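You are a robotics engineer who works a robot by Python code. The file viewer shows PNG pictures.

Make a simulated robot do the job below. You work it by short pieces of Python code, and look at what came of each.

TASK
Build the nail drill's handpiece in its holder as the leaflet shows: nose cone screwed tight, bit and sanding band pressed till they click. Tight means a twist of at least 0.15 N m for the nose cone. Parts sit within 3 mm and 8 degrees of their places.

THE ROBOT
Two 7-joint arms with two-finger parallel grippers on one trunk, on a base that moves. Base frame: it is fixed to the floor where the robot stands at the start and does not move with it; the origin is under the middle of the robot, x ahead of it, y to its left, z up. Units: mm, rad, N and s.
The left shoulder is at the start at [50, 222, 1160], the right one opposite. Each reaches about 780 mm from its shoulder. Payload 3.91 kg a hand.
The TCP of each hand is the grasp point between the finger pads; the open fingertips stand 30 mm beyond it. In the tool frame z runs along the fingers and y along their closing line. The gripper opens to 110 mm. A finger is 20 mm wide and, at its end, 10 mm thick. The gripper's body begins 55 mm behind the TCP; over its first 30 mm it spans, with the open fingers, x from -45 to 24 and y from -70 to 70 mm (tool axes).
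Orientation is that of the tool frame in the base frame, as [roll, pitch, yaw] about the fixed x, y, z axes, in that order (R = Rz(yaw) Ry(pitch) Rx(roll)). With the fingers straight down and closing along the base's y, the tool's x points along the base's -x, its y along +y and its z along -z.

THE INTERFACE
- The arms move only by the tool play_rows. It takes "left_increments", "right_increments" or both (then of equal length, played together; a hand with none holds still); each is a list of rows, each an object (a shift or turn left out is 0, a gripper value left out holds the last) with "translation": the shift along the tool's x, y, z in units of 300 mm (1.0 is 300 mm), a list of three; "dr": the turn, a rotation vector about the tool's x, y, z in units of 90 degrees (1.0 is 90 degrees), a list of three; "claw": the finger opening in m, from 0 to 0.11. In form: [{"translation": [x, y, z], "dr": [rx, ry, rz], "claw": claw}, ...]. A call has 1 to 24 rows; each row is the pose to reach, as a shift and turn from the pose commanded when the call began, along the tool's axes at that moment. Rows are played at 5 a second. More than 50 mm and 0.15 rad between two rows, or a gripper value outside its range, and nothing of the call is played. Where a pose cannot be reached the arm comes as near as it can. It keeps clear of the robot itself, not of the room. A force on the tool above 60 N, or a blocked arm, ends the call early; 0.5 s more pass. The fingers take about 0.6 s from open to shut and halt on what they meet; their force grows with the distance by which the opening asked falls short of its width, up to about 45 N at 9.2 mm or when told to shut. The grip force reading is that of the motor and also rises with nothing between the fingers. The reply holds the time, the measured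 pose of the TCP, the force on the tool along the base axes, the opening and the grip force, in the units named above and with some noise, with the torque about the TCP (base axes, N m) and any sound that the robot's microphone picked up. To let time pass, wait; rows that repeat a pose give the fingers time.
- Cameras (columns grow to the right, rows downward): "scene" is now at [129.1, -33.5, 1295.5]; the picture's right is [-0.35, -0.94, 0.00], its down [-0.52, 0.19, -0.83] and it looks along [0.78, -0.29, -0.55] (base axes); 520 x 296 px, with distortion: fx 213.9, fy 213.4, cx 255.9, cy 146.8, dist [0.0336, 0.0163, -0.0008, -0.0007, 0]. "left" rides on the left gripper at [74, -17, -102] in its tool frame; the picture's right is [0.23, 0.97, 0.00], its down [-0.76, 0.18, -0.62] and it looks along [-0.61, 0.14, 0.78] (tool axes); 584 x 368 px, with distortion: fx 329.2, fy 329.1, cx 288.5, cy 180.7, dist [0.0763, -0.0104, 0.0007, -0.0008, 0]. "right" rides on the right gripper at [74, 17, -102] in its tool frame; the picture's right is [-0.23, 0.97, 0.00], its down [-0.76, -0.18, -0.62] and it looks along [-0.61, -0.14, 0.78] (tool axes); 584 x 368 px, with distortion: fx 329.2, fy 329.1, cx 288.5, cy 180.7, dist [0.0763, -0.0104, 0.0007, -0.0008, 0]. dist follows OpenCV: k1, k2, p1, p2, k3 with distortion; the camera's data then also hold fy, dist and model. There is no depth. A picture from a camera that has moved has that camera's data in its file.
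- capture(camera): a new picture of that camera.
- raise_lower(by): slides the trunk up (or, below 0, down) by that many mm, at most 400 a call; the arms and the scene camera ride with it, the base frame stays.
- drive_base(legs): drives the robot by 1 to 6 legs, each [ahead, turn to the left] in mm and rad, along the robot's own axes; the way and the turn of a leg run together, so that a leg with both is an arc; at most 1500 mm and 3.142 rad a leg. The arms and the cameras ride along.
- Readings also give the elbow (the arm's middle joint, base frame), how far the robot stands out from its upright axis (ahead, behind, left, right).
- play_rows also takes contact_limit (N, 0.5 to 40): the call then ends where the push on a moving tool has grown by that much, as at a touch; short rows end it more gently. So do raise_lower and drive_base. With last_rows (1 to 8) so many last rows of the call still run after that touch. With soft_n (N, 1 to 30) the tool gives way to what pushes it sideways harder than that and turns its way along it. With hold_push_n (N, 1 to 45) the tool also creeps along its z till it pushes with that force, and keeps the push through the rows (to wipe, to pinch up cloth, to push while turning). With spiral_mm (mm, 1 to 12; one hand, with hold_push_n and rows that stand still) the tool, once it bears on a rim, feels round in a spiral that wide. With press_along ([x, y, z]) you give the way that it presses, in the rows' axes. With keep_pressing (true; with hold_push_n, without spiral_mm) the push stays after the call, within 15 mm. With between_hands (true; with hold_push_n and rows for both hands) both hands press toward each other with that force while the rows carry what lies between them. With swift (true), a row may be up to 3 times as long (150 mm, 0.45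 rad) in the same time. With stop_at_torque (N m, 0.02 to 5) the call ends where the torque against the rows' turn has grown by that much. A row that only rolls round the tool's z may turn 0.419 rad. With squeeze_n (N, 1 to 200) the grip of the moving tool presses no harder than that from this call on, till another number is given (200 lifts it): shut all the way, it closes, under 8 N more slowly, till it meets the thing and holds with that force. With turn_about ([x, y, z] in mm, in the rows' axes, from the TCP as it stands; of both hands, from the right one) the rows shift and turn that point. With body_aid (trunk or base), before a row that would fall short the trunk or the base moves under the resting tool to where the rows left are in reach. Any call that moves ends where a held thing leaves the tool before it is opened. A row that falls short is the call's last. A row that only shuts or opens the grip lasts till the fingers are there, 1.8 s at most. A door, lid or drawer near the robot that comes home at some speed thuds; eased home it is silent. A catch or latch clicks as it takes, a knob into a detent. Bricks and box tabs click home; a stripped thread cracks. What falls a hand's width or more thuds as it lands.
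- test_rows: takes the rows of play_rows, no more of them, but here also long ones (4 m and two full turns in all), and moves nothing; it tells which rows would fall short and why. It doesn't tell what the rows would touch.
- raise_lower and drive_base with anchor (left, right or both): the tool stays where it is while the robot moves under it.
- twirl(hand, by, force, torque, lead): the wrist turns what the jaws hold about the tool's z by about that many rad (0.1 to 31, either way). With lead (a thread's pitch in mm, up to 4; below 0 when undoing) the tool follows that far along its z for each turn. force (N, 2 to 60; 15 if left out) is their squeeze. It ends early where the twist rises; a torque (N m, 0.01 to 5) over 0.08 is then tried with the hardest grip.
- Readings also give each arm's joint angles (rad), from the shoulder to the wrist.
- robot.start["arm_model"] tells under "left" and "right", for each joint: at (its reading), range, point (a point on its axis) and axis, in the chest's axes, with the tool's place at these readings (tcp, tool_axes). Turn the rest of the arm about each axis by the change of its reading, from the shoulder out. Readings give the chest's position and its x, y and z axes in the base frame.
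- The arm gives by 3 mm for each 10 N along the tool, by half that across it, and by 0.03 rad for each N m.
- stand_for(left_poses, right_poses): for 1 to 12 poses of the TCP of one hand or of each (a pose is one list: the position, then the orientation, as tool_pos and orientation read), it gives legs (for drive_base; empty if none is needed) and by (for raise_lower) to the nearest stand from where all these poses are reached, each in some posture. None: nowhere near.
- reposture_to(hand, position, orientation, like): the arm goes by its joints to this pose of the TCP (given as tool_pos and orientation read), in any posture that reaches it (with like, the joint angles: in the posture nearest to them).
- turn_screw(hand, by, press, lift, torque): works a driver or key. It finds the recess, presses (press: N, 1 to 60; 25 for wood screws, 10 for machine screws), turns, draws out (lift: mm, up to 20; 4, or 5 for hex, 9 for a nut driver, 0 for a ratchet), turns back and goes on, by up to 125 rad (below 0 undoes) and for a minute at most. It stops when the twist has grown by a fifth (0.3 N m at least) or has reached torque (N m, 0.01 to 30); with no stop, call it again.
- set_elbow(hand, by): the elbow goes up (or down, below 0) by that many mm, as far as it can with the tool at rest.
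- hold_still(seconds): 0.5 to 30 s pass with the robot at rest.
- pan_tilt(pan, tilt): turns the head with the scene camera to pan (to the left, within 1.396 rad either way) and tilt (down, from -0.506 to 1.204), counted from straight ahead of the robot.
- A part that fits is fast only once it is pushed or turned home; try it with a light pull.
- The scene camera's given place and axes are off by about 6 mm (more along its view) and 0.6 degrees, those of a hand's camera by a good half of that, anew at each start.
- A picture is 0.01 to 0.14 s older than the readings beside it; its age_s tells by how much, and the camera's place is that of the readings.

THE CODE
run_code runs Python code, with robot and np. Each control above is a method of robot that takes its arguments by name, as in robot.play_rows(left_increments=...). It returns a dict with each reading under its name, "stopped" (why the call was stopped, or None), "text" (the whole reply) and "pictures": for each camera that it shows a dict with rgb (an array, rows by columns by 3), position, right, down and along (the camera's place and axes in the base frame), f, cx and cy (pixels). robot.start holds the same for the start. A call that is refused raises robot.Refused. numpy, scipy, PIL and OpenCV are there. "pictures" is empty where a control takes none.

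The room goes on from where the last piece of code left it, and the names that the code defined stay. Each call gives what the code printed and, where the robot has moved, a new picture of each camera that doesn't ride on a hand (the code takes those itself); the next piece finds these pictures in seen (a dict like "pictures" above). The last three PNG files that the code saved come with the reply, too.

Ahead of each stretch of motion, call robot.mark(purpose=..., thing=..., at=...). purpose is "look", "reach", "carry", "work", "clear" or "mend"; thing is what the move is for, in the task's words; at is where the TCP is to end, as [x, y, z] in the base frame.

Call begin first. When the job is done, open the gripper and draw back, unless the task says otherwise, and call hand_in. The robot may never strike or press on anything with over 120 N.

Request:
begin()

```text
The code runs in /workdir/runs/start0.
time: 0.0
left_tool_pos: [438.1, -3.8, 1062.7]
left_orientation: [-3.141, 0.002, 3.14]
left_ft_force: [0.3, 0.3, 0.0]
left_wrist_torque: [-0.04, 0.0, 0.03]
left_finger_gap: 110.1
left_grasp_force: 0.0
left_joint angles: [1.876, 0.209, -1.66, 1.487, -1.272, 1.573, -1.876]
left_elbow: [331.0, 261.0, 1247.8]
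right_tool_pos: [257.7, -384.0, 1036.3]
right_orientation: [3.141, 0.0, 3.141]
right_ft_force: [-0.4, 0.3, -0.1]
right_wrist_torque: [0.0, 0.01, 0.01]
right_finger_gap: 110.2
right_grasp_force: 0.0
right_joint angles: [0.81, 1.918, -0.675, 2.314, -1.286, 1.529, -2.641]
right_elbow: [-5.0, -504.3, 1232.0]
trunk travel left (down, up): [-402.0, 80.0]
robot x, y, heading: [0.5, -3.4, 0.001]
stands out: [482.0, 293.0, 323.0, 575.0]
chest position: [-0.3, 0.1, 1160.0]
chest axes: [[1.0, 0.0, 0.0], [0.0, 1.0, 0.0], [0.0, 0.0, 1.0]]
head pan, tilt: [-0.36, 0.585]
at 0 s; pictures: scene
```

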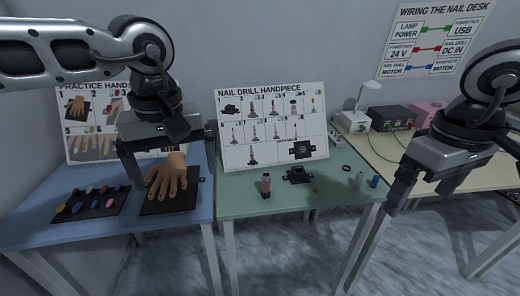

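```python
import numpy as np, cv2, json
from PIL import Image
print(robot.start.keys())
print(robot.start['text'])
print(json.dumps(robot.start['arm_model'],default=str)[:3000])
def save(p,name,scale=1,crop=None):
    im=p['rgb']
    if crop: im=im[crop[1]:crop[3],crop[0]:crop[2]]
    im=cv2.resize(im,None,fx=scale,fy=scale,interpolation=cv2.INTER_CUBIC)
    Image.fromarray(im).save(name)
r=robot.capture(camera='scene'); ps=r['pictures']['scene']
print({k:v for k,v in ps.items() if k!='rgb'})
save(ps,'s.png',6,(200,70,400,230))
r=robot.capture(camera='right'); pr=r['pictures']['right']
print({k:v for k,v in pr.items() if k!='rgb'})
save(pr,'r.png',2)
r=robot.capture(camera='left'); pl=r['pictures']['left']
save(pl,'l.png',2)
```

```text
dict_keys(['stopped', 'text', 'time', 'left_tool_pos', 'left_orientation', 'left_ft_force', 'left_wrist_torque', 'left_finger_gap', 'left_grasp_force', 'left_joint angles', 'left_elbow', 'right_tool_pos', 'right_orientation', 'right_ft_force', 'right_wrist_torque', 'right_finger_gap', 'right_grasp_force', 'right_joint angles', 'right_elbow', 'trunk travel left (down, up)', 'robot x, y, heading', 'stands out', 'chest position', 'chest axes', 'head pan, tilt', 'pictures', 'arm_model'])
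time: 0.0
left_tool_pos: [438.1, -3.8, 1062.7]
left_orientation: [-3.141, 0.002, 3.14]
left_ft_force: [0.3, 0.3, 0.0]
left_wrist_torque: [-0.04, 0.0, 0.03]
left_finger_gap: 110.1
left_grasp_force: 0.0
left_joint angles: [1.876, 0.209, -1.66, 1.487, -1.272, 1.573, -1.876]
left_elbow: [331.0, 261.0, 1247.8]
right_tool_pos: [257.7, -384.0, 1036.3]
right_orientation: [3.141, 0.0, 3.141]
right_ft_force: [-0.4, 0.3, -0.1]
right_wrist_torque: [0.0, 0.01, 0.01]
right_finger_gap: 110.2
right_grasp_force: 0.0
right_joint angles: [0.81, 1.918, -0.675, 2.314, -1.286, 1.529, -2.641]
right_elbow: [-5.0, -504.3, 1232.0]
trunk travel left (down, up): [-402.0, 80.0]
robot x, y, heading: [0.5, -3.4, 0.001]
stands out: [482.0, 293.0, 323.0, 575.0]
chest position: [-0.3, 0.1, 1160.0]
chest axes: [[1.0, 0.0, 0.0], [0.0, 1.0, 0.0], [0.0, 0.0, 1.0]]
head pan, tilt: [-0.36, 0.585]
{"left": {"at": [1.87658, 0.20874, -1.65981, 1.48667, -1.27182, 1.57237, -1.87605], "range": [[-1.15192, 2.96706], [-0.40143, 2.56563], [-2.56563, 2.56563], [0.03491, 2.51327], [-2.86234, 2.86234], [-2.00713, 2.00713], [-3.00197, 3.00197]], "point": [[50.0, 157.8, 0.0], [50.0, 222.2, 0.0], [133.3, 240.7, 26.3], [332.1, 264.4, 87.2], [378.1, 182.3, 93.3], [437.1, -4.4, 93.7], [437.1, -4.4, 38.7]], "axis": [[0.0, -1.0, 0.0], [-0.301, 0.0, 0.9536], [-0.9329, -0.2072, -0.2945], [0.2822, 0.087, -0.9554], [-0.3012, 0.9535, -0.0022], [0.9535, 0.3012, 0.0009], [-0.001, 0.0003, 1.0]], "slides": [false, false, false, false, false, false, false], "tcp": [437.3, -4.5, -96.3], "tool_axes": [[-1.0, -0.0007, -0.001], [-0.0007, 1.0, -0.0003], [0.001, -0.0003, -1.0]]}, "right": {"at": [0.80983, 1.91864, -0.67614, 2.31518, -1.28613, 1.52926, -2.63999], "range": [[-1.15192, 2.96706], [-0.40143, 2.56563], [-2.56563, 2.56563], [0.03491, 2.51327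], [-2.86234, 2.86234], [-2.00713, 2.00713], [-3.00197, 3.00197]], "point": [[50.0, -157.8, 0.0], [50.0, -222.2, 0.0], [28.0, -306.2, 21.0], [-4.2, -506.3, 73.1], [86.0, -478.8, 74.8], [257.6, -384.7, 66.6], [257.6, -384.8, 11.6]], "axis": [[0.0, -1.0, 0.0], [-0.6896, 0.0, -0.7242], [-0.2468, -0.9401, 0.235], [-0.0994, 0.2658, 0.9589], [0.8762, 0.4801, -0.0422], [-0.4805, 0.877, 0.0], [-0.0006, -0.0003, -1.0]], "slides": [false, false, false, false, false, false, false], "tcp": [257.5, -384.8, -123.4], "tool_axes": [[-1.0, 0.0003, 0.0006], [0.0003, 1.0, -0.0003], [-0.0006, -0.0003, -1.0]]}}
{'position': array([ 129.1,  -33.5, 1295.5]), 'right': array([-0.3524, -0.9358,  0.    ]), 'down': array([-0.5165,  0.1945, -0.8339]), 'along': array([ 0.7804, -0.2939, -0.5519]), 'f': 213.9, 'cx': 255.9, 'cy': 146.8, 'fy': 213.4, 'dist': array([ 0.0336,  0.0163, -0.0008, -0.0007,  0.    ]), 'model': 'radial', 'age_s': 0.049}
{'position': array([ 183.8, -365.9, 1138.2]), 'right': array([ 0.2268,  0.974 , -0.001 ]), 'down': array([ 0.7613, -0.1767,  0.6239]), 'along': array([ 0.6074, -0.1422, -0.7816]), 'f': 329.2, 'cx': 288.5, 'cy': 180.7, 'fy': 329.1, 'dist': array([ 0.0763, -0.0104,  0.0007, -0.0008,  0.    ]), 'model': 'radial', 'age_s': 0.034}
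at 0 s; pictures: s.png, r.png, l.png
```

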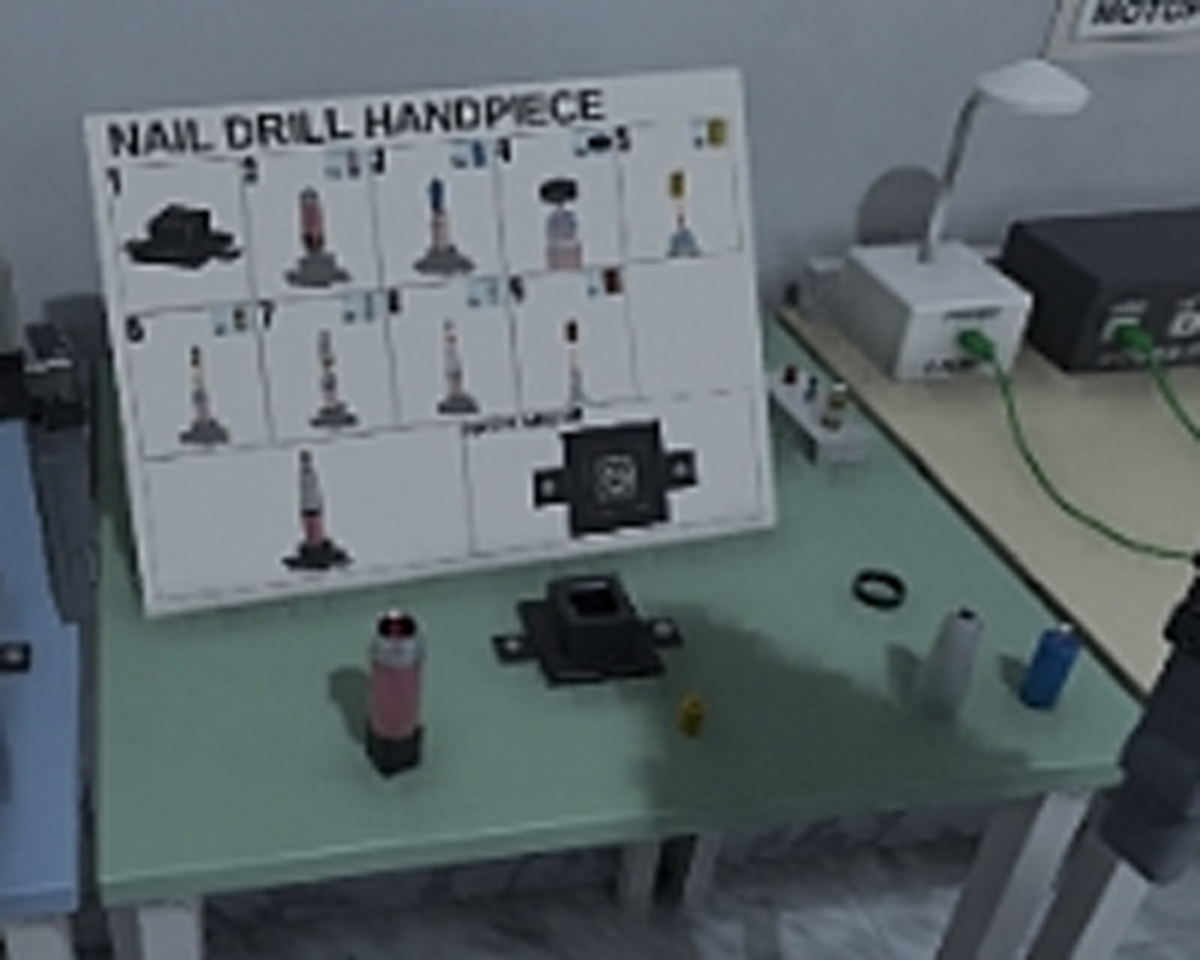

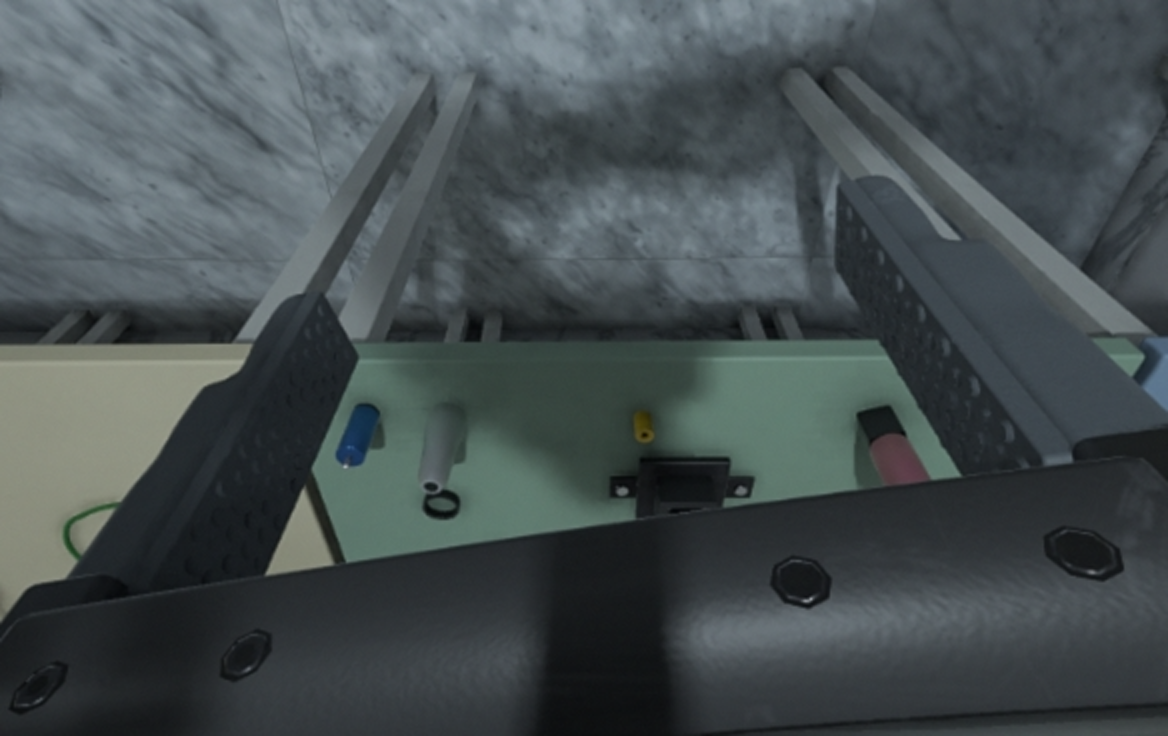

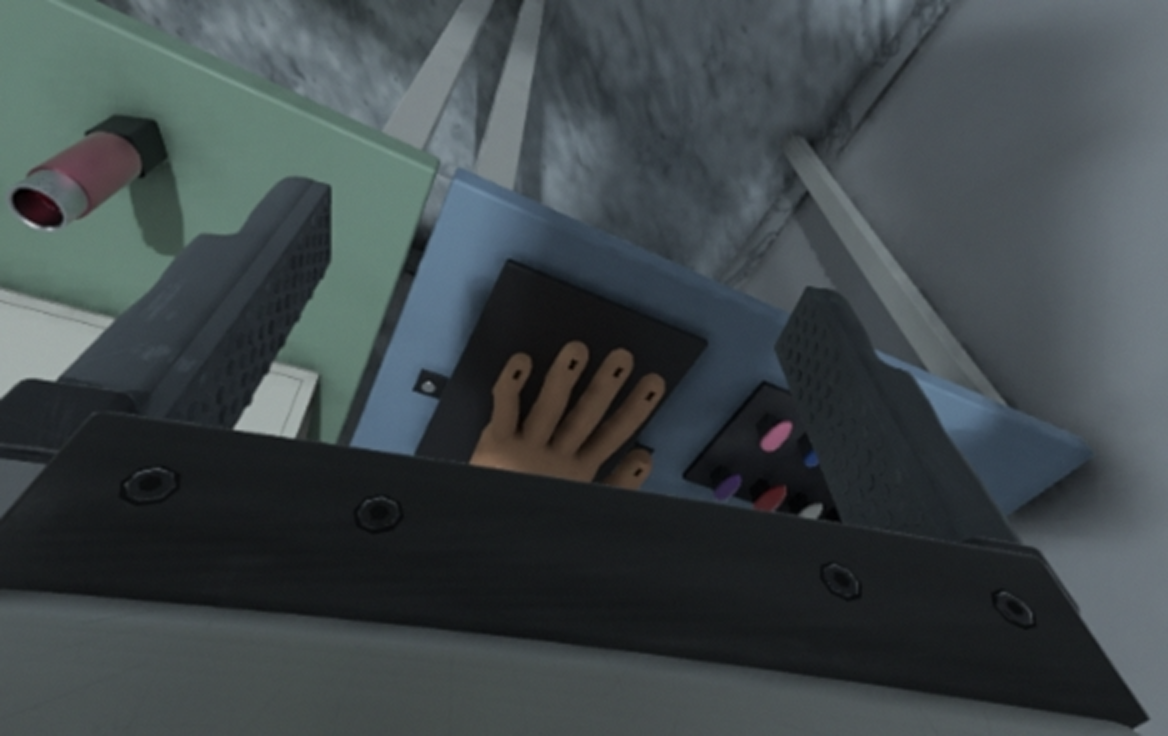

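```python
from scipy.spatial.transform import Rotation as Rot
def Kof(p): return np.array([[p['f'],0,p['cx']],[0,p['fy'],p['cy']],[0,0,1.]])
def ray(p,u,v):
    xy=cv2.undistortPoints(np.array([[[u,v]]],float),Kof(p),np.array(p['dist'],float))[0,0]
    d=xy[0]*p['right']+xy[1]*p['down']+p['along']
    return np.array(p['position'],float), d/np.linalg.norm(d)
def proj(p,P):
    P=np.atleast_2d(np.array(P,float))-p['position']
    C=np.stack([P@p['right'],P@p['down'],P@p['along']],1)
    uv,_=cv2.projectPoints(C,np.zeros(3),np.zeros(3),Kof(p),np.array(p['dist'],float))
    return uv[:,0,:]
def onz(p,u,v,z):
    o,d=ray(p,u,v); return o+d*(z-o[2])/d[2]
def tri(*obs):
    A=np.zeros((3,3));b=np.zeros(3);rs=[]
    for p,u,v in obs:
        o,d=ray(p,u,v);M=np.eye(3)-np.outer(d,d);A+=M;b+=M@o;rs.append((o,M))
    X=np.linalg.solve(A,b)
    return X.round(1),[round(float(np.linalg.norm(M@(X-o))),1) for o,M in rs]
def cap(cam,n=4):
    ims=[]
    for i in range(n):
        p=robot.capture(camera=cam)['pictures'][cam]; ims.append(p)
    q=dict(ims[-1]); q['rgb']=np.mean([i['rgb'] for i in ims],0).round().astype(np.uint8)
    for k in ['position','right','down','along']: q[k]=np.mean([i[k] for i in ims],0)
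    return q
ps0=cap('scene',12); pr0=cap('right',6); pl0=cap('left',6)
def S(x,y): return (200+(x+.5)/6-.5,70+(y+.5)/6-.5)
def H(x,y): return ((x+.5)/2-.5,(y+.5)/2-.5)
print('screwL',tri((ps0,*S(512,646)),(pr0,*H(741,491))))
print('screwR',tri((ps0,*S(664,628)),(pr0,*H(622,491))))
print('ring',tri((ps0,*S(879,587)),(pr0,*H(441,505))))
print('cone top',tri((ps0,*S(967,614)),(pr0,*H(431,486))))
print('motor top',tri((ps0,*S(1066,628)),(pr0,*H(346,465))))
print('yellow top',tri((ps0,*S(693,701)),(pr0,*H(644,435))))
print('body top',tri((ps0,*S(397,625)),(pl0,*H(37,206))))
save(ps0,'s.png',9,(210,78,335,178))
save(ps0,'s2.png',10,(310,115,400,205))
```

```text
screwL (array([ 628.8, -332.1,  781.2]), [4.1, 4.1])
screwR (array([ 615.1, -428.7,  775.8]), [5.0, 5.0])
ring (array([ 614.8, -591.9,  761. ]), [5.6, 5.6])
cone top (array([ 519.1, -552.5,  826.5]), [5.0, 5.0])
motor top (array([ 506.3, -617.6,  805.5]), [6.3, 6.3])
yellow top (array([ 541.7, -398.5,  790. ]), [6.2, 6.2])
body top (array([ 541.7, -216. ,  903. ]), [4.4, 4.4])
at 0 s; pictures: s.png, s2.png
```

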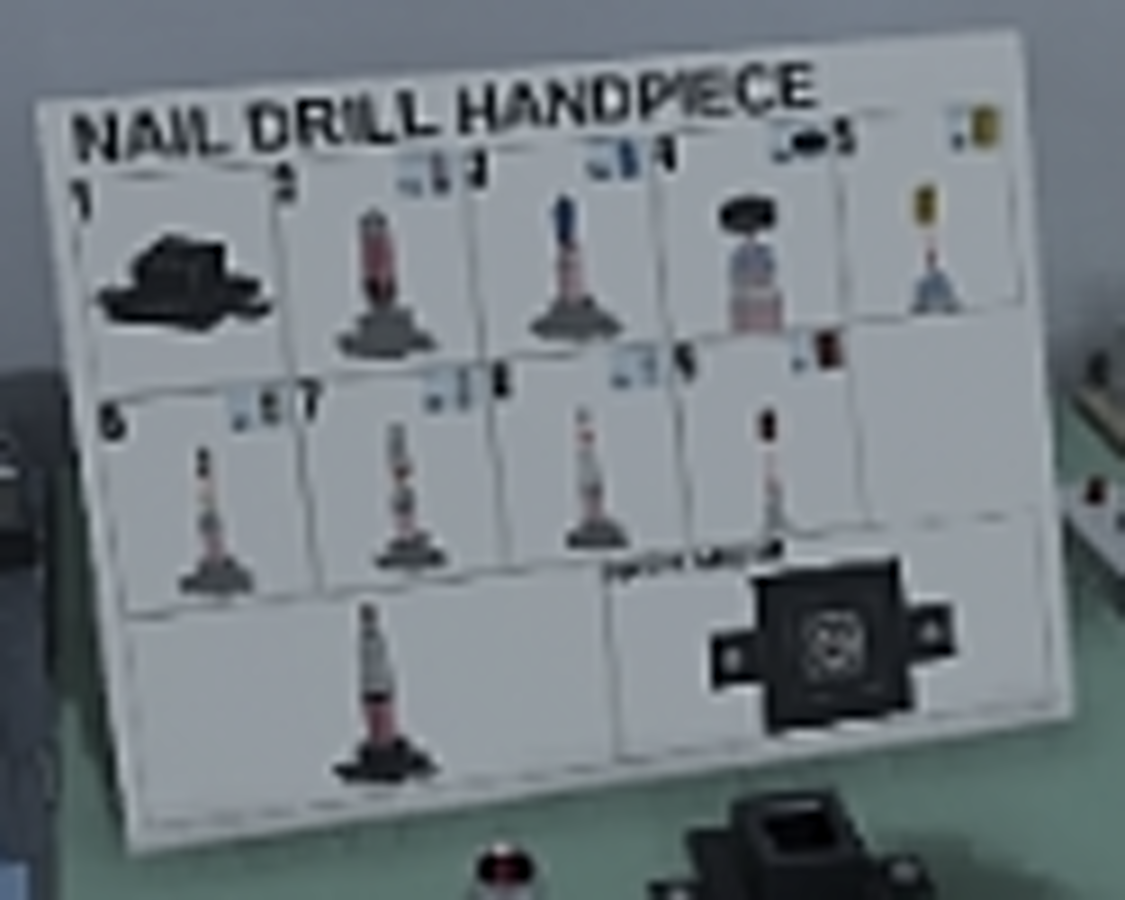

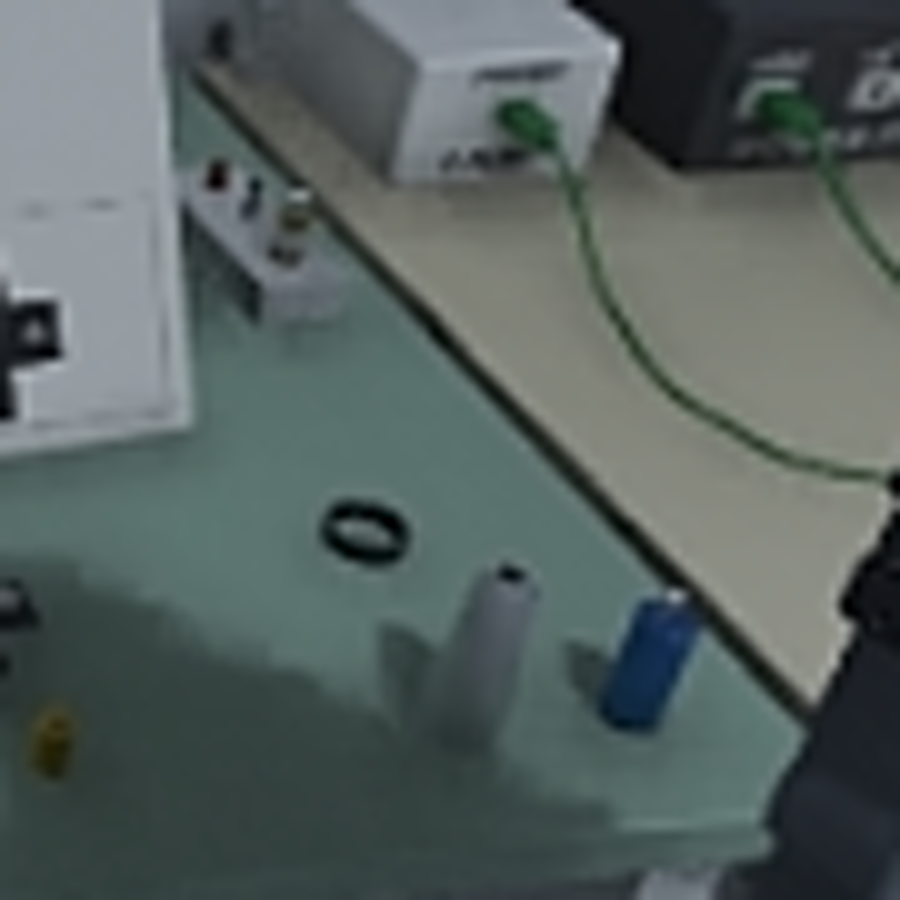

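```python
for z in (760,770,780):
    print(z)
    for n,xy in dict(FL=(100,885),FR=(1160,770),leafBL=(148,615),leafBR=(775,526),rackF=(840,462),rackB=(775,400),tabBR=(780,310),body=(392,760),yel=(690,730),cone=(940,712),mot=(1038,700)).items():
        print('  ',n,onz(ps0,*S(*xy),z).round(0))
for n,xy in dict(edgeL=(1140,352),edgeM=(600,355),edgeR=(290,355),body=(878,422),yel=(642,418),cone=(445,415),mot=(365,413)).items():
    print(n,onz(pr0,*H(*xy),770).round(0))
for n,xy in dict(FL=(436,160),body=(135,145),leafBL=(320,373)).items():
    print(n,onz(pl0,*H(*xy),770).round(0))
print('legs',[onz(pr0,*H(*xy),0).round(0) for xy in [(422,76),(467,76),(793,72),(838,72)]])
print(tri((ps0,*S(148,615)),(pl0,*H(320,373))))
print(tri((ps0,*S(100,885)),(pl0,*H(436,165)),(pr0,*H(1140,355))))
```

```text
760
   FL [568. -71. 760.]
   FR [ 441. -633.  760.]
   leafBL [ 764. -143.  760.]
   leafBR [ 703. -577.  760.]
   rackF [ 754. -673.  760.]
   rackB [ 848. -684.  760.]
   tabBR [ 982. -788.  760.]
   body [ 594. -241.  760.]
   yel [ 555. -410.  760.]
   cone [ 517. -553.  760.]
   mot [ 506. -614.  760.]
770
   FL [560. -70. 770.]
   FR [ 436. -622.  770.]
   leafBL [ 752. -141.  770.]
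   leafBR [ 693. -567.  770.]
   rackF [ 743. -661.  770.]
   rackB [ 835. -672.  770.]
   tabBR [ 966. -774.  770.]
   body [ 585. -237.  770.]
   yel [ 547. -403.  770.]
   cone [ 510. -544.  770.]
   mot [ 499. -603.  770.]
780
   FL [551. -69. 780.]
   FR [ 430. -610.  780.]
   leafBL [ 740. -139.  780.]
   leafBR [ 682. -557.  780.]
   rackF [ 731. -649.  780.]
   rackB [ 821. -660.  780.]
   tabBR [ 950. -760.  780.]
   body [ 576. -233.  780.]
   yel [ 539. -396.  780.]
   cone [ 503. -534.  780.]
   mot [ 492. -592.  780.]
edgeL [547. -60. 770.]
edgeM [ 467. -416.  770.]
edgeR [ 418. -627.  770.]
body [ 578. -224.  770.]
yel [ 535. -397.  770.]
cone [ 498. -543.  770.]
mot [ 482. -601.  770.]
FL [536. -72. 770.]
body [ 571. -243.  770.]
leafBL [ 727. -142.  770.]
legs [array([ 433., -684.,    0.]), array([ 449., -613.,    0.]), array([564., -99.,   0.]), array([582., -29.,   0.])]
(array([ 660.3, -122.3,  845. ]), [3.3, 3.3])
(array([537.2, -69.9, 786.5]), [6.9, 4.5, 3.0])
at 0 s; pictures: none, as the robot has not moved
```

```python
PI=np.pi
def pose(x,y,z,yaw=0): return [x,y,z,PI,0,PI+yaw]
P=[pose(580,-235,860,-.22),pose(620,-380,860,-.22),pose(620,-380,1060,-.22),pose(490,-602,810,-.22),pose(610,-585,800,-.22),pose(540,-400,810,-.22)]
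print(robot.stand_for(right_poses=P))
P2=P+[pose(760,-660,830,-.22),pose(810,-660,830,-.22)]
print(robot.stand_for(right_poses=P2))
print(robot.stand_for(right_poses=P2[-2:]))
```

```text
{'stopped': None, 'text': 'legs: [[0.0, -0.321], [237.2, 0.0], [0.0, 0.321]]\nby: 0.0', 'legs': [[0.0, -0.321], [237.2, 0.0], [0.0, 0.321]], 'by': 0.0, 'pictures': {}}
{'stopped': None, 'text': 'legs: [[0.0, -0.927], [375.0, 0.0], [0.0, 1.45]]\nby: 0.0', 'legs': [[0.0, -0.927], [375.0, 0.0], [0.0, 1.45]], 'by': 0.0, 'pictures': {}}
{'stopped': None, 'text': 'legs: [[0.0, -0.927], [375.0, 0.0], [0.0, 1.45]]\nby: -100.0', 'legs': [[0.0, -0.927], [375.0, 0.0], [0.0, 1.45]], 'by': -100.0, 'pictures': {}}
at 0 s; pictures: scene
```

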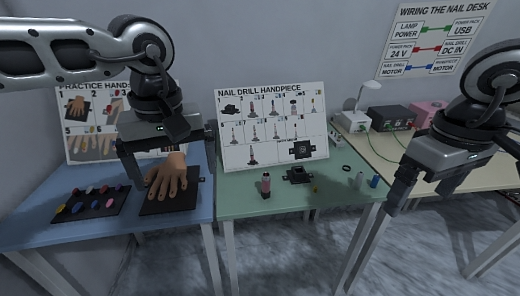

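```python
AM=robot.start['arm_model']
def fk(hand,q):
    m=AM[hand]; R=np.eye(3); t=np.zeros(3); pts=[]
    for i in range(7):
        p=np.array(m['point'][i]); a=np.array(m['axis'][i]); a=a/np.linalg.norm(a)
        pts.append(R@p+t)
        Ri=Rot.from_rotvec(a*(q[i]-m['at'][i])).as_matrix()
        t=R@(p-Ri@p)+t; R=R@Ri
    return R@np.array(m['tcp'])+t, R@np.array(m['tool_axes']).T, pts
m=AM['right']; P=np.array(m['point'])
for q4 in (0.035,0.3,0.5,0.8,1.2,2.0,2.5):
    q=list(m['at']); q[3]=q4; t,R,pts=fk('right',q); print(q4,np.linalg.norm(pts[5]-pts[1]).round())
# leaflet pose from its corners (rectangle)
from scipy.optimize import least_squares
cs=[S(148,615),S(775,526),S(740,67),S(84,116)]
BL=onz(ps0,*cs[0],772);BR=onz(ps0,*cs[1],772);e=(BR-BL)/np.linalg.norm(BR-BL);n=np.cross([0,0,1],e)
def f(x):
    up=n*x[0]+np.array([0,0,x[1]]); return (proj(ps0,[BR+up,BL+up])-np.array(cs[2:])).ravel()
s=least_squares(f,[100,280]);print(s.x,s.fun,BL,BR,BR+n*s.x[0],BL+n*s.x[0])
for P_ in ([pose(800,-665,830,-.14)],[pose(850,-670,830,-.14)],[pose(920,-680,830,-.14)]):
    print(robot.stand_for(right_poses=P_+[pose(580,-235,860,-.22),pose(620,-380,1060,-.22),pose(490,-602,810,-.22)])['text'])
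```

```text
0.035 586.0
0.3 585.0
0.5 577.0
0.8 555.0
1.2 506.0
2.0 350.0
2.5 223.0
[150.60709632 269.59963524] [-0.00855957  0.13393806  0.34519322 -0.1655463 ] [ 749.74931152 -140.20133477  772.        ] [ 690.46556534 -565.27311372  772.        ] [ 839.62894389 -586.07657401  772.        ] [ 898.91269008 -161.00479506  772.        ]
legs: [[0.0, -0.927], [375.0, 0.0], [0.0, 1.45]]
by: 0.0
legs: [[0.0, -0.927], [375.0, 0.0], [0.0, 1.45]]
by: 0.0
legs: None
by: None
at 0 s; pictures: scene
```

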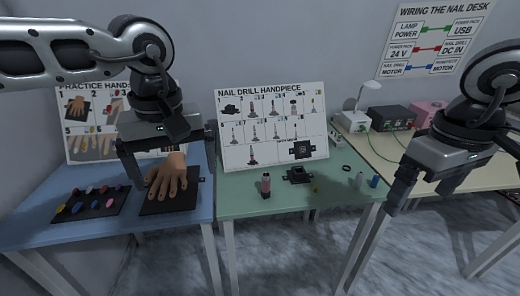

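```python
robot.mark(purpose='look',thing='nail drill parts and the way to the table',at=[258,-384,1036])
r=robot.pan_tilt(pan=-0.36,tilt=0.97)
print(r['text'])
ps1=cap('scene',8); print({k:v for k,v in ps1.items() if k!='rgb'})
save(ps1,'s.png',3)
```

```text
time: 1.3
left_tool_pos: [438.1, -3.8, 1062.7]
left_orientation: [-3.141, 0.002, 3.14]
left_ft_force: [-0.3, -0.1, -0.1]
left_wrist_torque: [-0.02, 0.0, 0.02]
left_finger_gap: 110.1
left_grasp_force: 0.2
left_joint angles: [1.876, 0.209, -1.66, 1.487, -1.272, 1.573, -1.876]
left_elbow: [331.0, 261.0, 1247.8]
right_tool_pos: [257.7, -384.0, 1036.3]
right_orientation: [3.141, 0.0, 3.141]
right_ft_force: [-0.2, -0.1, 0.0]
right_wrist_torque: [0.02, 0.0, 0.01]
right_finger_gap: 110.2
right_grasp_force: 0.1
right_joint angles: [0.81, 1.918, -0.675, 2.316, -1.286, 1.529, -2.641]
right_elbow: [-5.0, -504.3, 1232.0]
trunk travel left (down, up): [-402.0, 80.0]
robot x, y, heading: [0.5, -3.4, 0.001]
stands out: [482.0, 293.0, 323.0, 575.0]
chest position: [-0.3, 0.1, 1160.0]
chest axes: [[1.0, 0.0, 0.0], [0.0, 1.0, 0.0], [0.0, 0.0, 1.0]]
head pan, tilt: [-0.36, 0.97]
{'position': array([ 110.8,  -26.7, 1262.1]), 'right': array([-0.3524, -0.9358,  0.    ]), 'down': array([-0.7726,  0.291 , -0.5643]), 'along': array([ 0.5281, -0.1989, -0.8256]), 'f': 213.9, 'cx': 255.9, 'cy': 146.8, 'fy': 213.4, 'dist': array([ 0.0336,  0.0163, -0.0008, -0.0007,  0.    ]), 'model': 'radial', 'age_s': 0.048}
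at 1 s; pictures: scene, s.png
```

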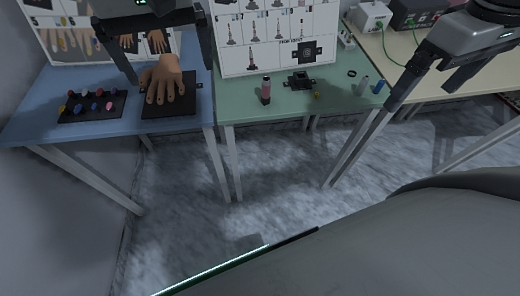

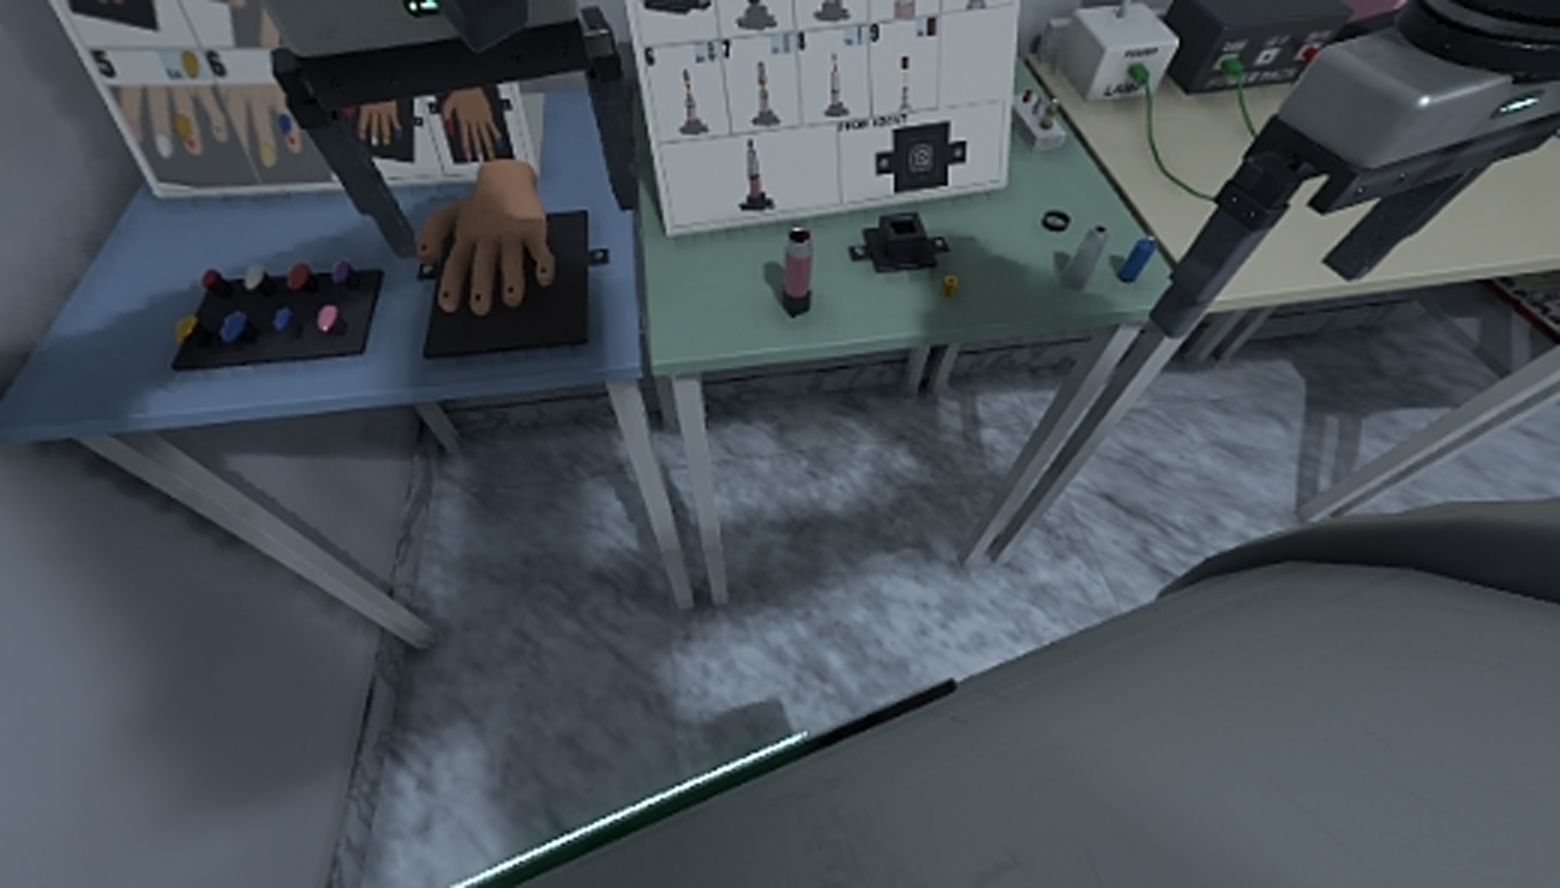

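```python
import time
for z in (790,800,810,830):
    print(z,[onz(ps0,*S(*xy),z).round(0) for xy in [(790,376),(812,385),(838,392),(835,420)]])
def Rz(a): return Rot.from_euler('z',a).as_matrix()
def probe(x,y,th):
    L=[];Rr=[]
    for sgn,lst in ((1,L),(-1,Rr)):
        for a in (-0.3,0.7,1.7):
            p=np.array([50+565*np.cos(a),sgn*(222+565*np.sin(a)),0]);p=Rz(th)@p+[x,y,0]
            lst.append(pose(p[0],p[1],1060,th+sgn*a))
    t=time.time();r=robot.stand_for(left_poses=L,right_poses=Rr)
    if r['legs'] is None: return None
    X=np.zeros(2);h=0
    for d,a in r['legs']: X+=d*np.array([np.cos(h),np.sin(h)]);h+=a
    return X.round(),round(h,2),r['by'],round(time.time()-t,1)
for c in [(150,-300,0),(225,-300,0),(225,-300,.523),(225,-375,0),(225,-375,.523),(150,-375,.523),(150,-450,.523),(150,-450,0),(225,-300,.26),(225,-300,-.523)]:
    print(c,probe(*c))
```

```text
790 [array([ 835., -682.,  790.]), array([ 817., -689.,  790.]), array([ 801., -701.,  790.]), array([ 768., -671.,  790.])]
800 [array([ 821., -669.,  800.]), array([ 803., -676.,  800.]), array([ 788., -687.,  800.]), array([ 755., -659.,  800.])]
810 [array([ 807., -656.,  810.]), array([ 790., -663.,  810.]), array([ 774., -674.,  810.]), array([ 742., -646.,  810.])]
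830 [array([ 779., -631.,  830.]), array([ 763., -637.,  830.]), array([ 748., -648.,  830.]), array([ 717., -621.,  830.])]
(150, -300, 0) None
(225, -300, 0) None
(225, -300, 0.523) None
(225, -375, 0) None
(225, -375, 0.523) None
(150, -375, 0.523) None
(150, -450, 0.523) None
(150, -450, 0) None
(225, -300, 0.26) None
(225, -300, -0.523) None
at 1 s; pictures: scene
```

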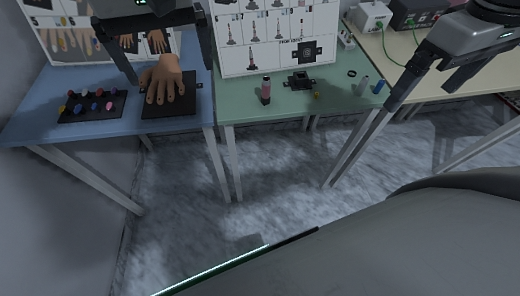

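```python
def probe(x,y,th,rad=545,angs=(0.0,1.1)):
    L=[];Rr=[]
    for sgn,lst in ((1,L),(-1,Rr)):
        for a in angs:
            p=np.array([50+rad*np.cos(a),sgn*(222+rad*np.sin(a)),0]);p=Rz(th)@p+[x,y,0]
            lst.append(pose(p[0],p[1],970,th+sgn*a))
    t=time.time();r=robot.stand_for(left_poses=L,right_poses=Rr)
    if r['legs'] is None: return None
    X=np.zeros(2);h=0
    for d,a in r['legs']: X+=d*np.array([np.cos(h),np.sin(h)]);h+=a
    return X.round(),round(h,2),r['by'],round(time.time()-t,1)
for c in [(150,-300,0),(225,-300,0),(225,-300,.523),(225,-375,0),(225,-375,.523),(150,-375,.523),(150,-450,.523),(150,-450,0),(225,-300,.26),(225,-300,-.523),(225,-450,0)]:
    print(c,probe(*c))
```

```text
(150, -300, 0) (array([ 225., -300.]), 0.0, 0.0, 0.2)
(225, -300, 0) (array([ 225., -300.]), 0.0, 0.0, 0.1)
(225, -300, 0.523) (array([ 225., -300.]), 0.52, 0.0, 0.2)
(225, -375, 0) None
(225, -375, 0.523) None
(150, -375, 0.523) (array([ 225., -300.]), 0.52, 0.0, 0.1)
(150, -450, 0.523) (array([ 150., -450.]), 0.52, 0.0, 0.1)
(150, -450, 0) (array([ 150., -450.]), 0.0, 0.0, 0.1)
(225, -300, 0.26) (array([ 225., -300.]), 0.26, 0.0, 0.1)
(225, -300, -0.523) (array([ 225., -300.]), -0.52, 0.0, 0.1)
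(225, -450, 0) None
at 1 s; pictures: scene
```

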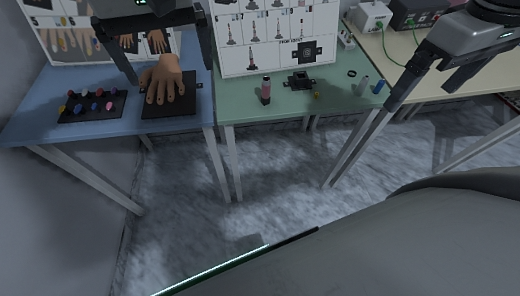

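```python
robot.mark(purpose='reach',thing='nail drill handpiece parts on the table',at=[498,-692,1036])
a=np.arctan2(-330,210);d=np.hypot(330,210)
r=robot.drive_base(legs=[[0,a],[d,0],[0,-a+0.08]])
print(r['text'])
ps2=cap('scene',10); pr2=cap('right',6); pl2=cap('left',6)
def save(p,name,scale=1,crop=None,flip=False):
    im=p['rgb']
    if crop: im=im[crop[1]:crop[3],crop[0]:crop[2]]
    im=cv2.resize(im,None,fx=scale,fy=scale,interpolation=cv2.INTER_CUBIC)
    if flip: im=im[::-1,::-1]
    Image.fromarray(np.ascontiguousarray(im)).save(name)
save(ps2,'s.png',3);save(pr2,'r.png',2);save(pl2,'l.png',2)
```

```text
time: 9.1
left_tool_pos: [649.4, -313.8, 1064.0]
left_orientation: [-3.141, 0.001, -3.069]
left_ft_force: [-0.4, -0.7, 0.8]
left_wrist_torque: [0.01, -0.02, -0.01]
left_finger_gap: 110.1
left_grasp_force: 0.0
left_joint angles: [1.876, 0.209, -1.658, 1.487, -1.272, 1.573, -1.876]
left_elbow: [526.0, -54.0, 1245.8]
right_tool_pos: [497.9, -705.0, 1036.7]
right_orientation: [-3.14, -0.001, -3.071]
right_ft_force: [0.1, 0.1, -0.3]
right_wrist_torque: [0.03, 0.0, -0.04]
right_finger_gap: 110.2
right_grasp_force: 0.1
right_joint angles: [0.808, 1.918, -0.675, 2.314, -1.286, 1.529, -2.639]
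right_elbow: [244.7, -844.5, 1234.3]
trunk travel left (down, up): [-402.0, 80.0]
robot x, y, heading: [214.1, -342.1, 0.077]
stands out: [482.0, 293.0, 323.0, 576.0]
chest position: [213.0, -339.0, 1159.4]
chest axes: [[0.9974, 0.0725, 0.0], [-0.0725, 0.9974, 0.0003], [0.0, -0.0003, 1.0]]
head pan, tilt: [-0.36, 0.972]
at 9 s; pictures: scene, s.png, r.png, l.png
```

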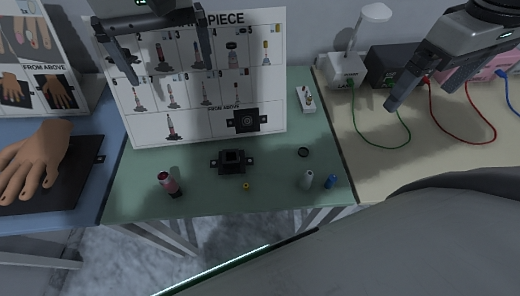

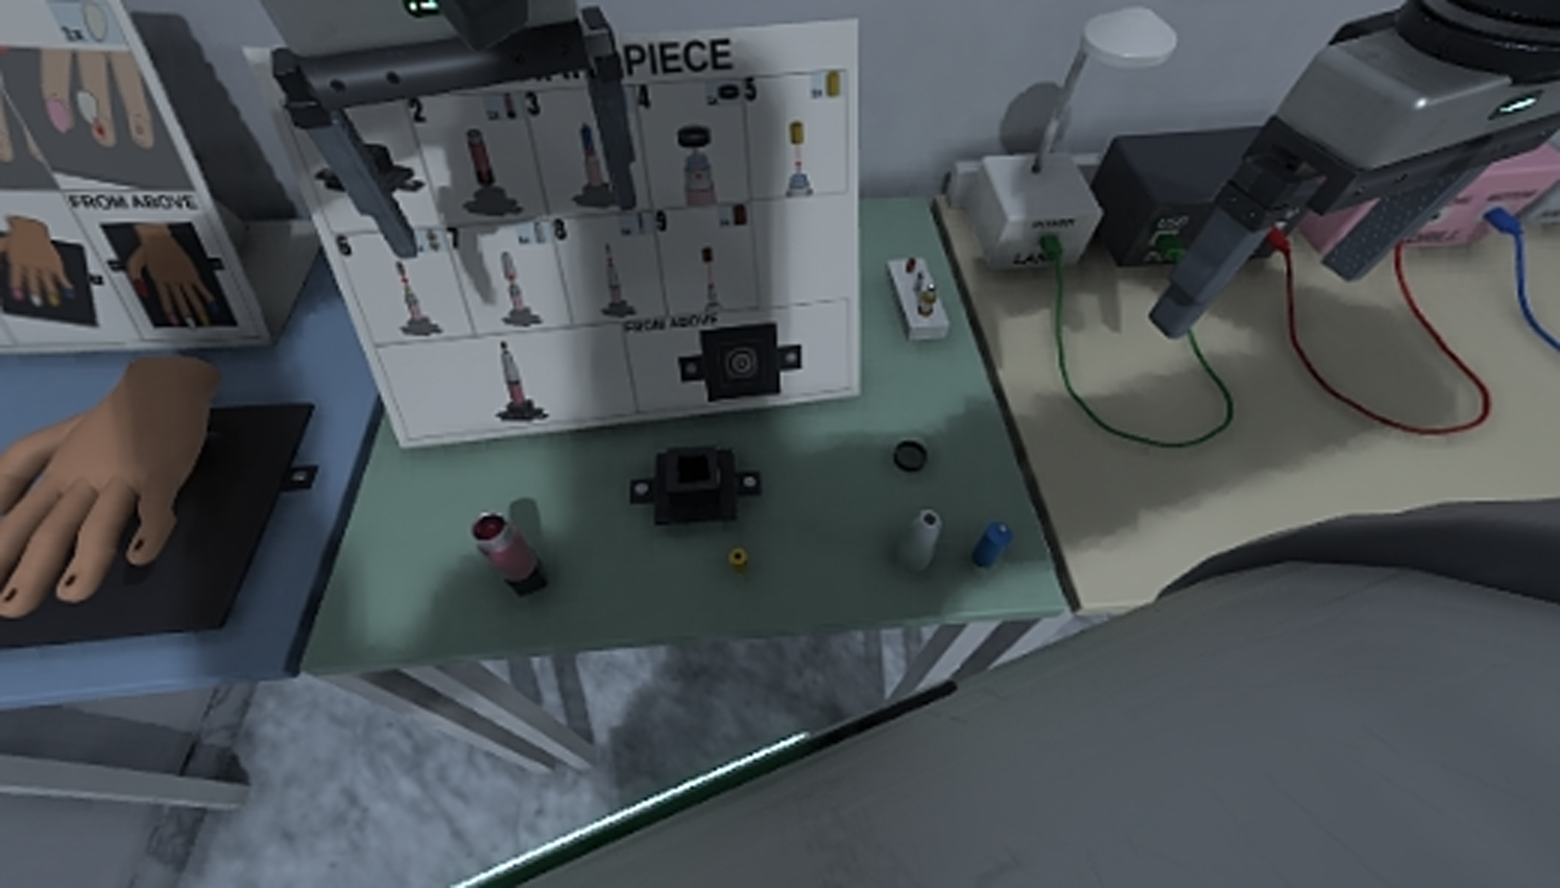

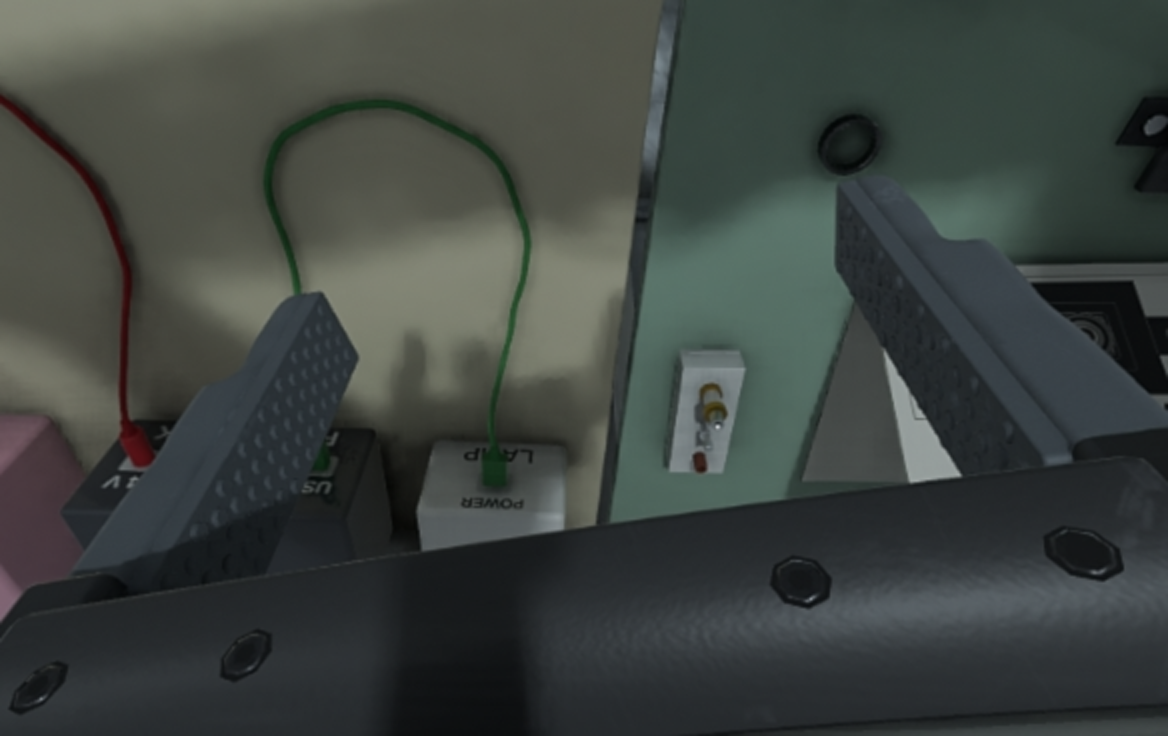

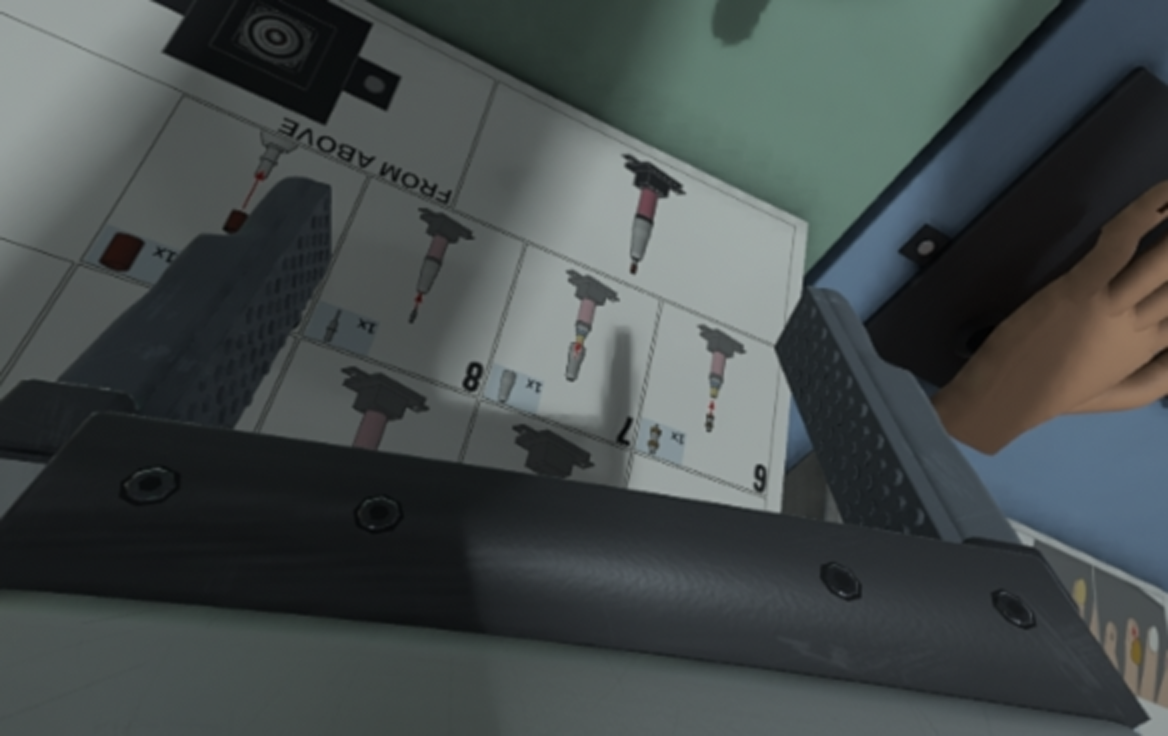

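```python
def zoom(p,crop,scale,gamma=1.0,grid=0,gain=1.0):
    im=p['rgb'][crop[1]:crop[3],crop[0]:crop[2]].astype(np.float32)
    im=cv2.resize(im,None,fx=scale,fy=scale,interpolation=cv2.INTER_CUBIC)
    im=(255*np.clip(im*gain/255,0,1)**gamma).astype(np.uint8)
    if grid:
        for u in range(-(-crop[0]//grid)*grid,crop[2],grid):
            x=int((u-crop[0]+.5)*scale);cv2.line(im,(x,0),(x,8),(255,255,0),1);cv2.putText(im,str(u),(x-12,20),0,.4,(255,255,0),1)
        for v in range(-(-crop[1]//grid)*grid,crop[3],grid):
            y=int((v-crop[1]+.5)*scale);cv2.line(im,(0,y),(8,y),(255,255,0),1);cv2.putText(im,str(v),(10,y+4),0,.4,(255,255,0),1)
    return im
def show(name,*ims):
    h=max(i.shape[0] for i in ims)
    Image.fromarray(np.ascontiguousarray(np.hstack([np.pad(i,((0,h-i.shape[0]),(0,0),(0,0))) for i in ims]))).save(name)
show('a.png',zoom(pl2,(30,0,400,245),4,.8)[::-1,::-1])
show('b.png',zoom(ps2,(100,15,295,150),8,.8))
show('c.png',zoom(pr2,(325,170,385,245),12,.8)[::-1,::-1],zoom(ps2,(285,78,325,118),18,.8))
```

```text
at 9 s; pictures: a.png, b.png, c.png
```

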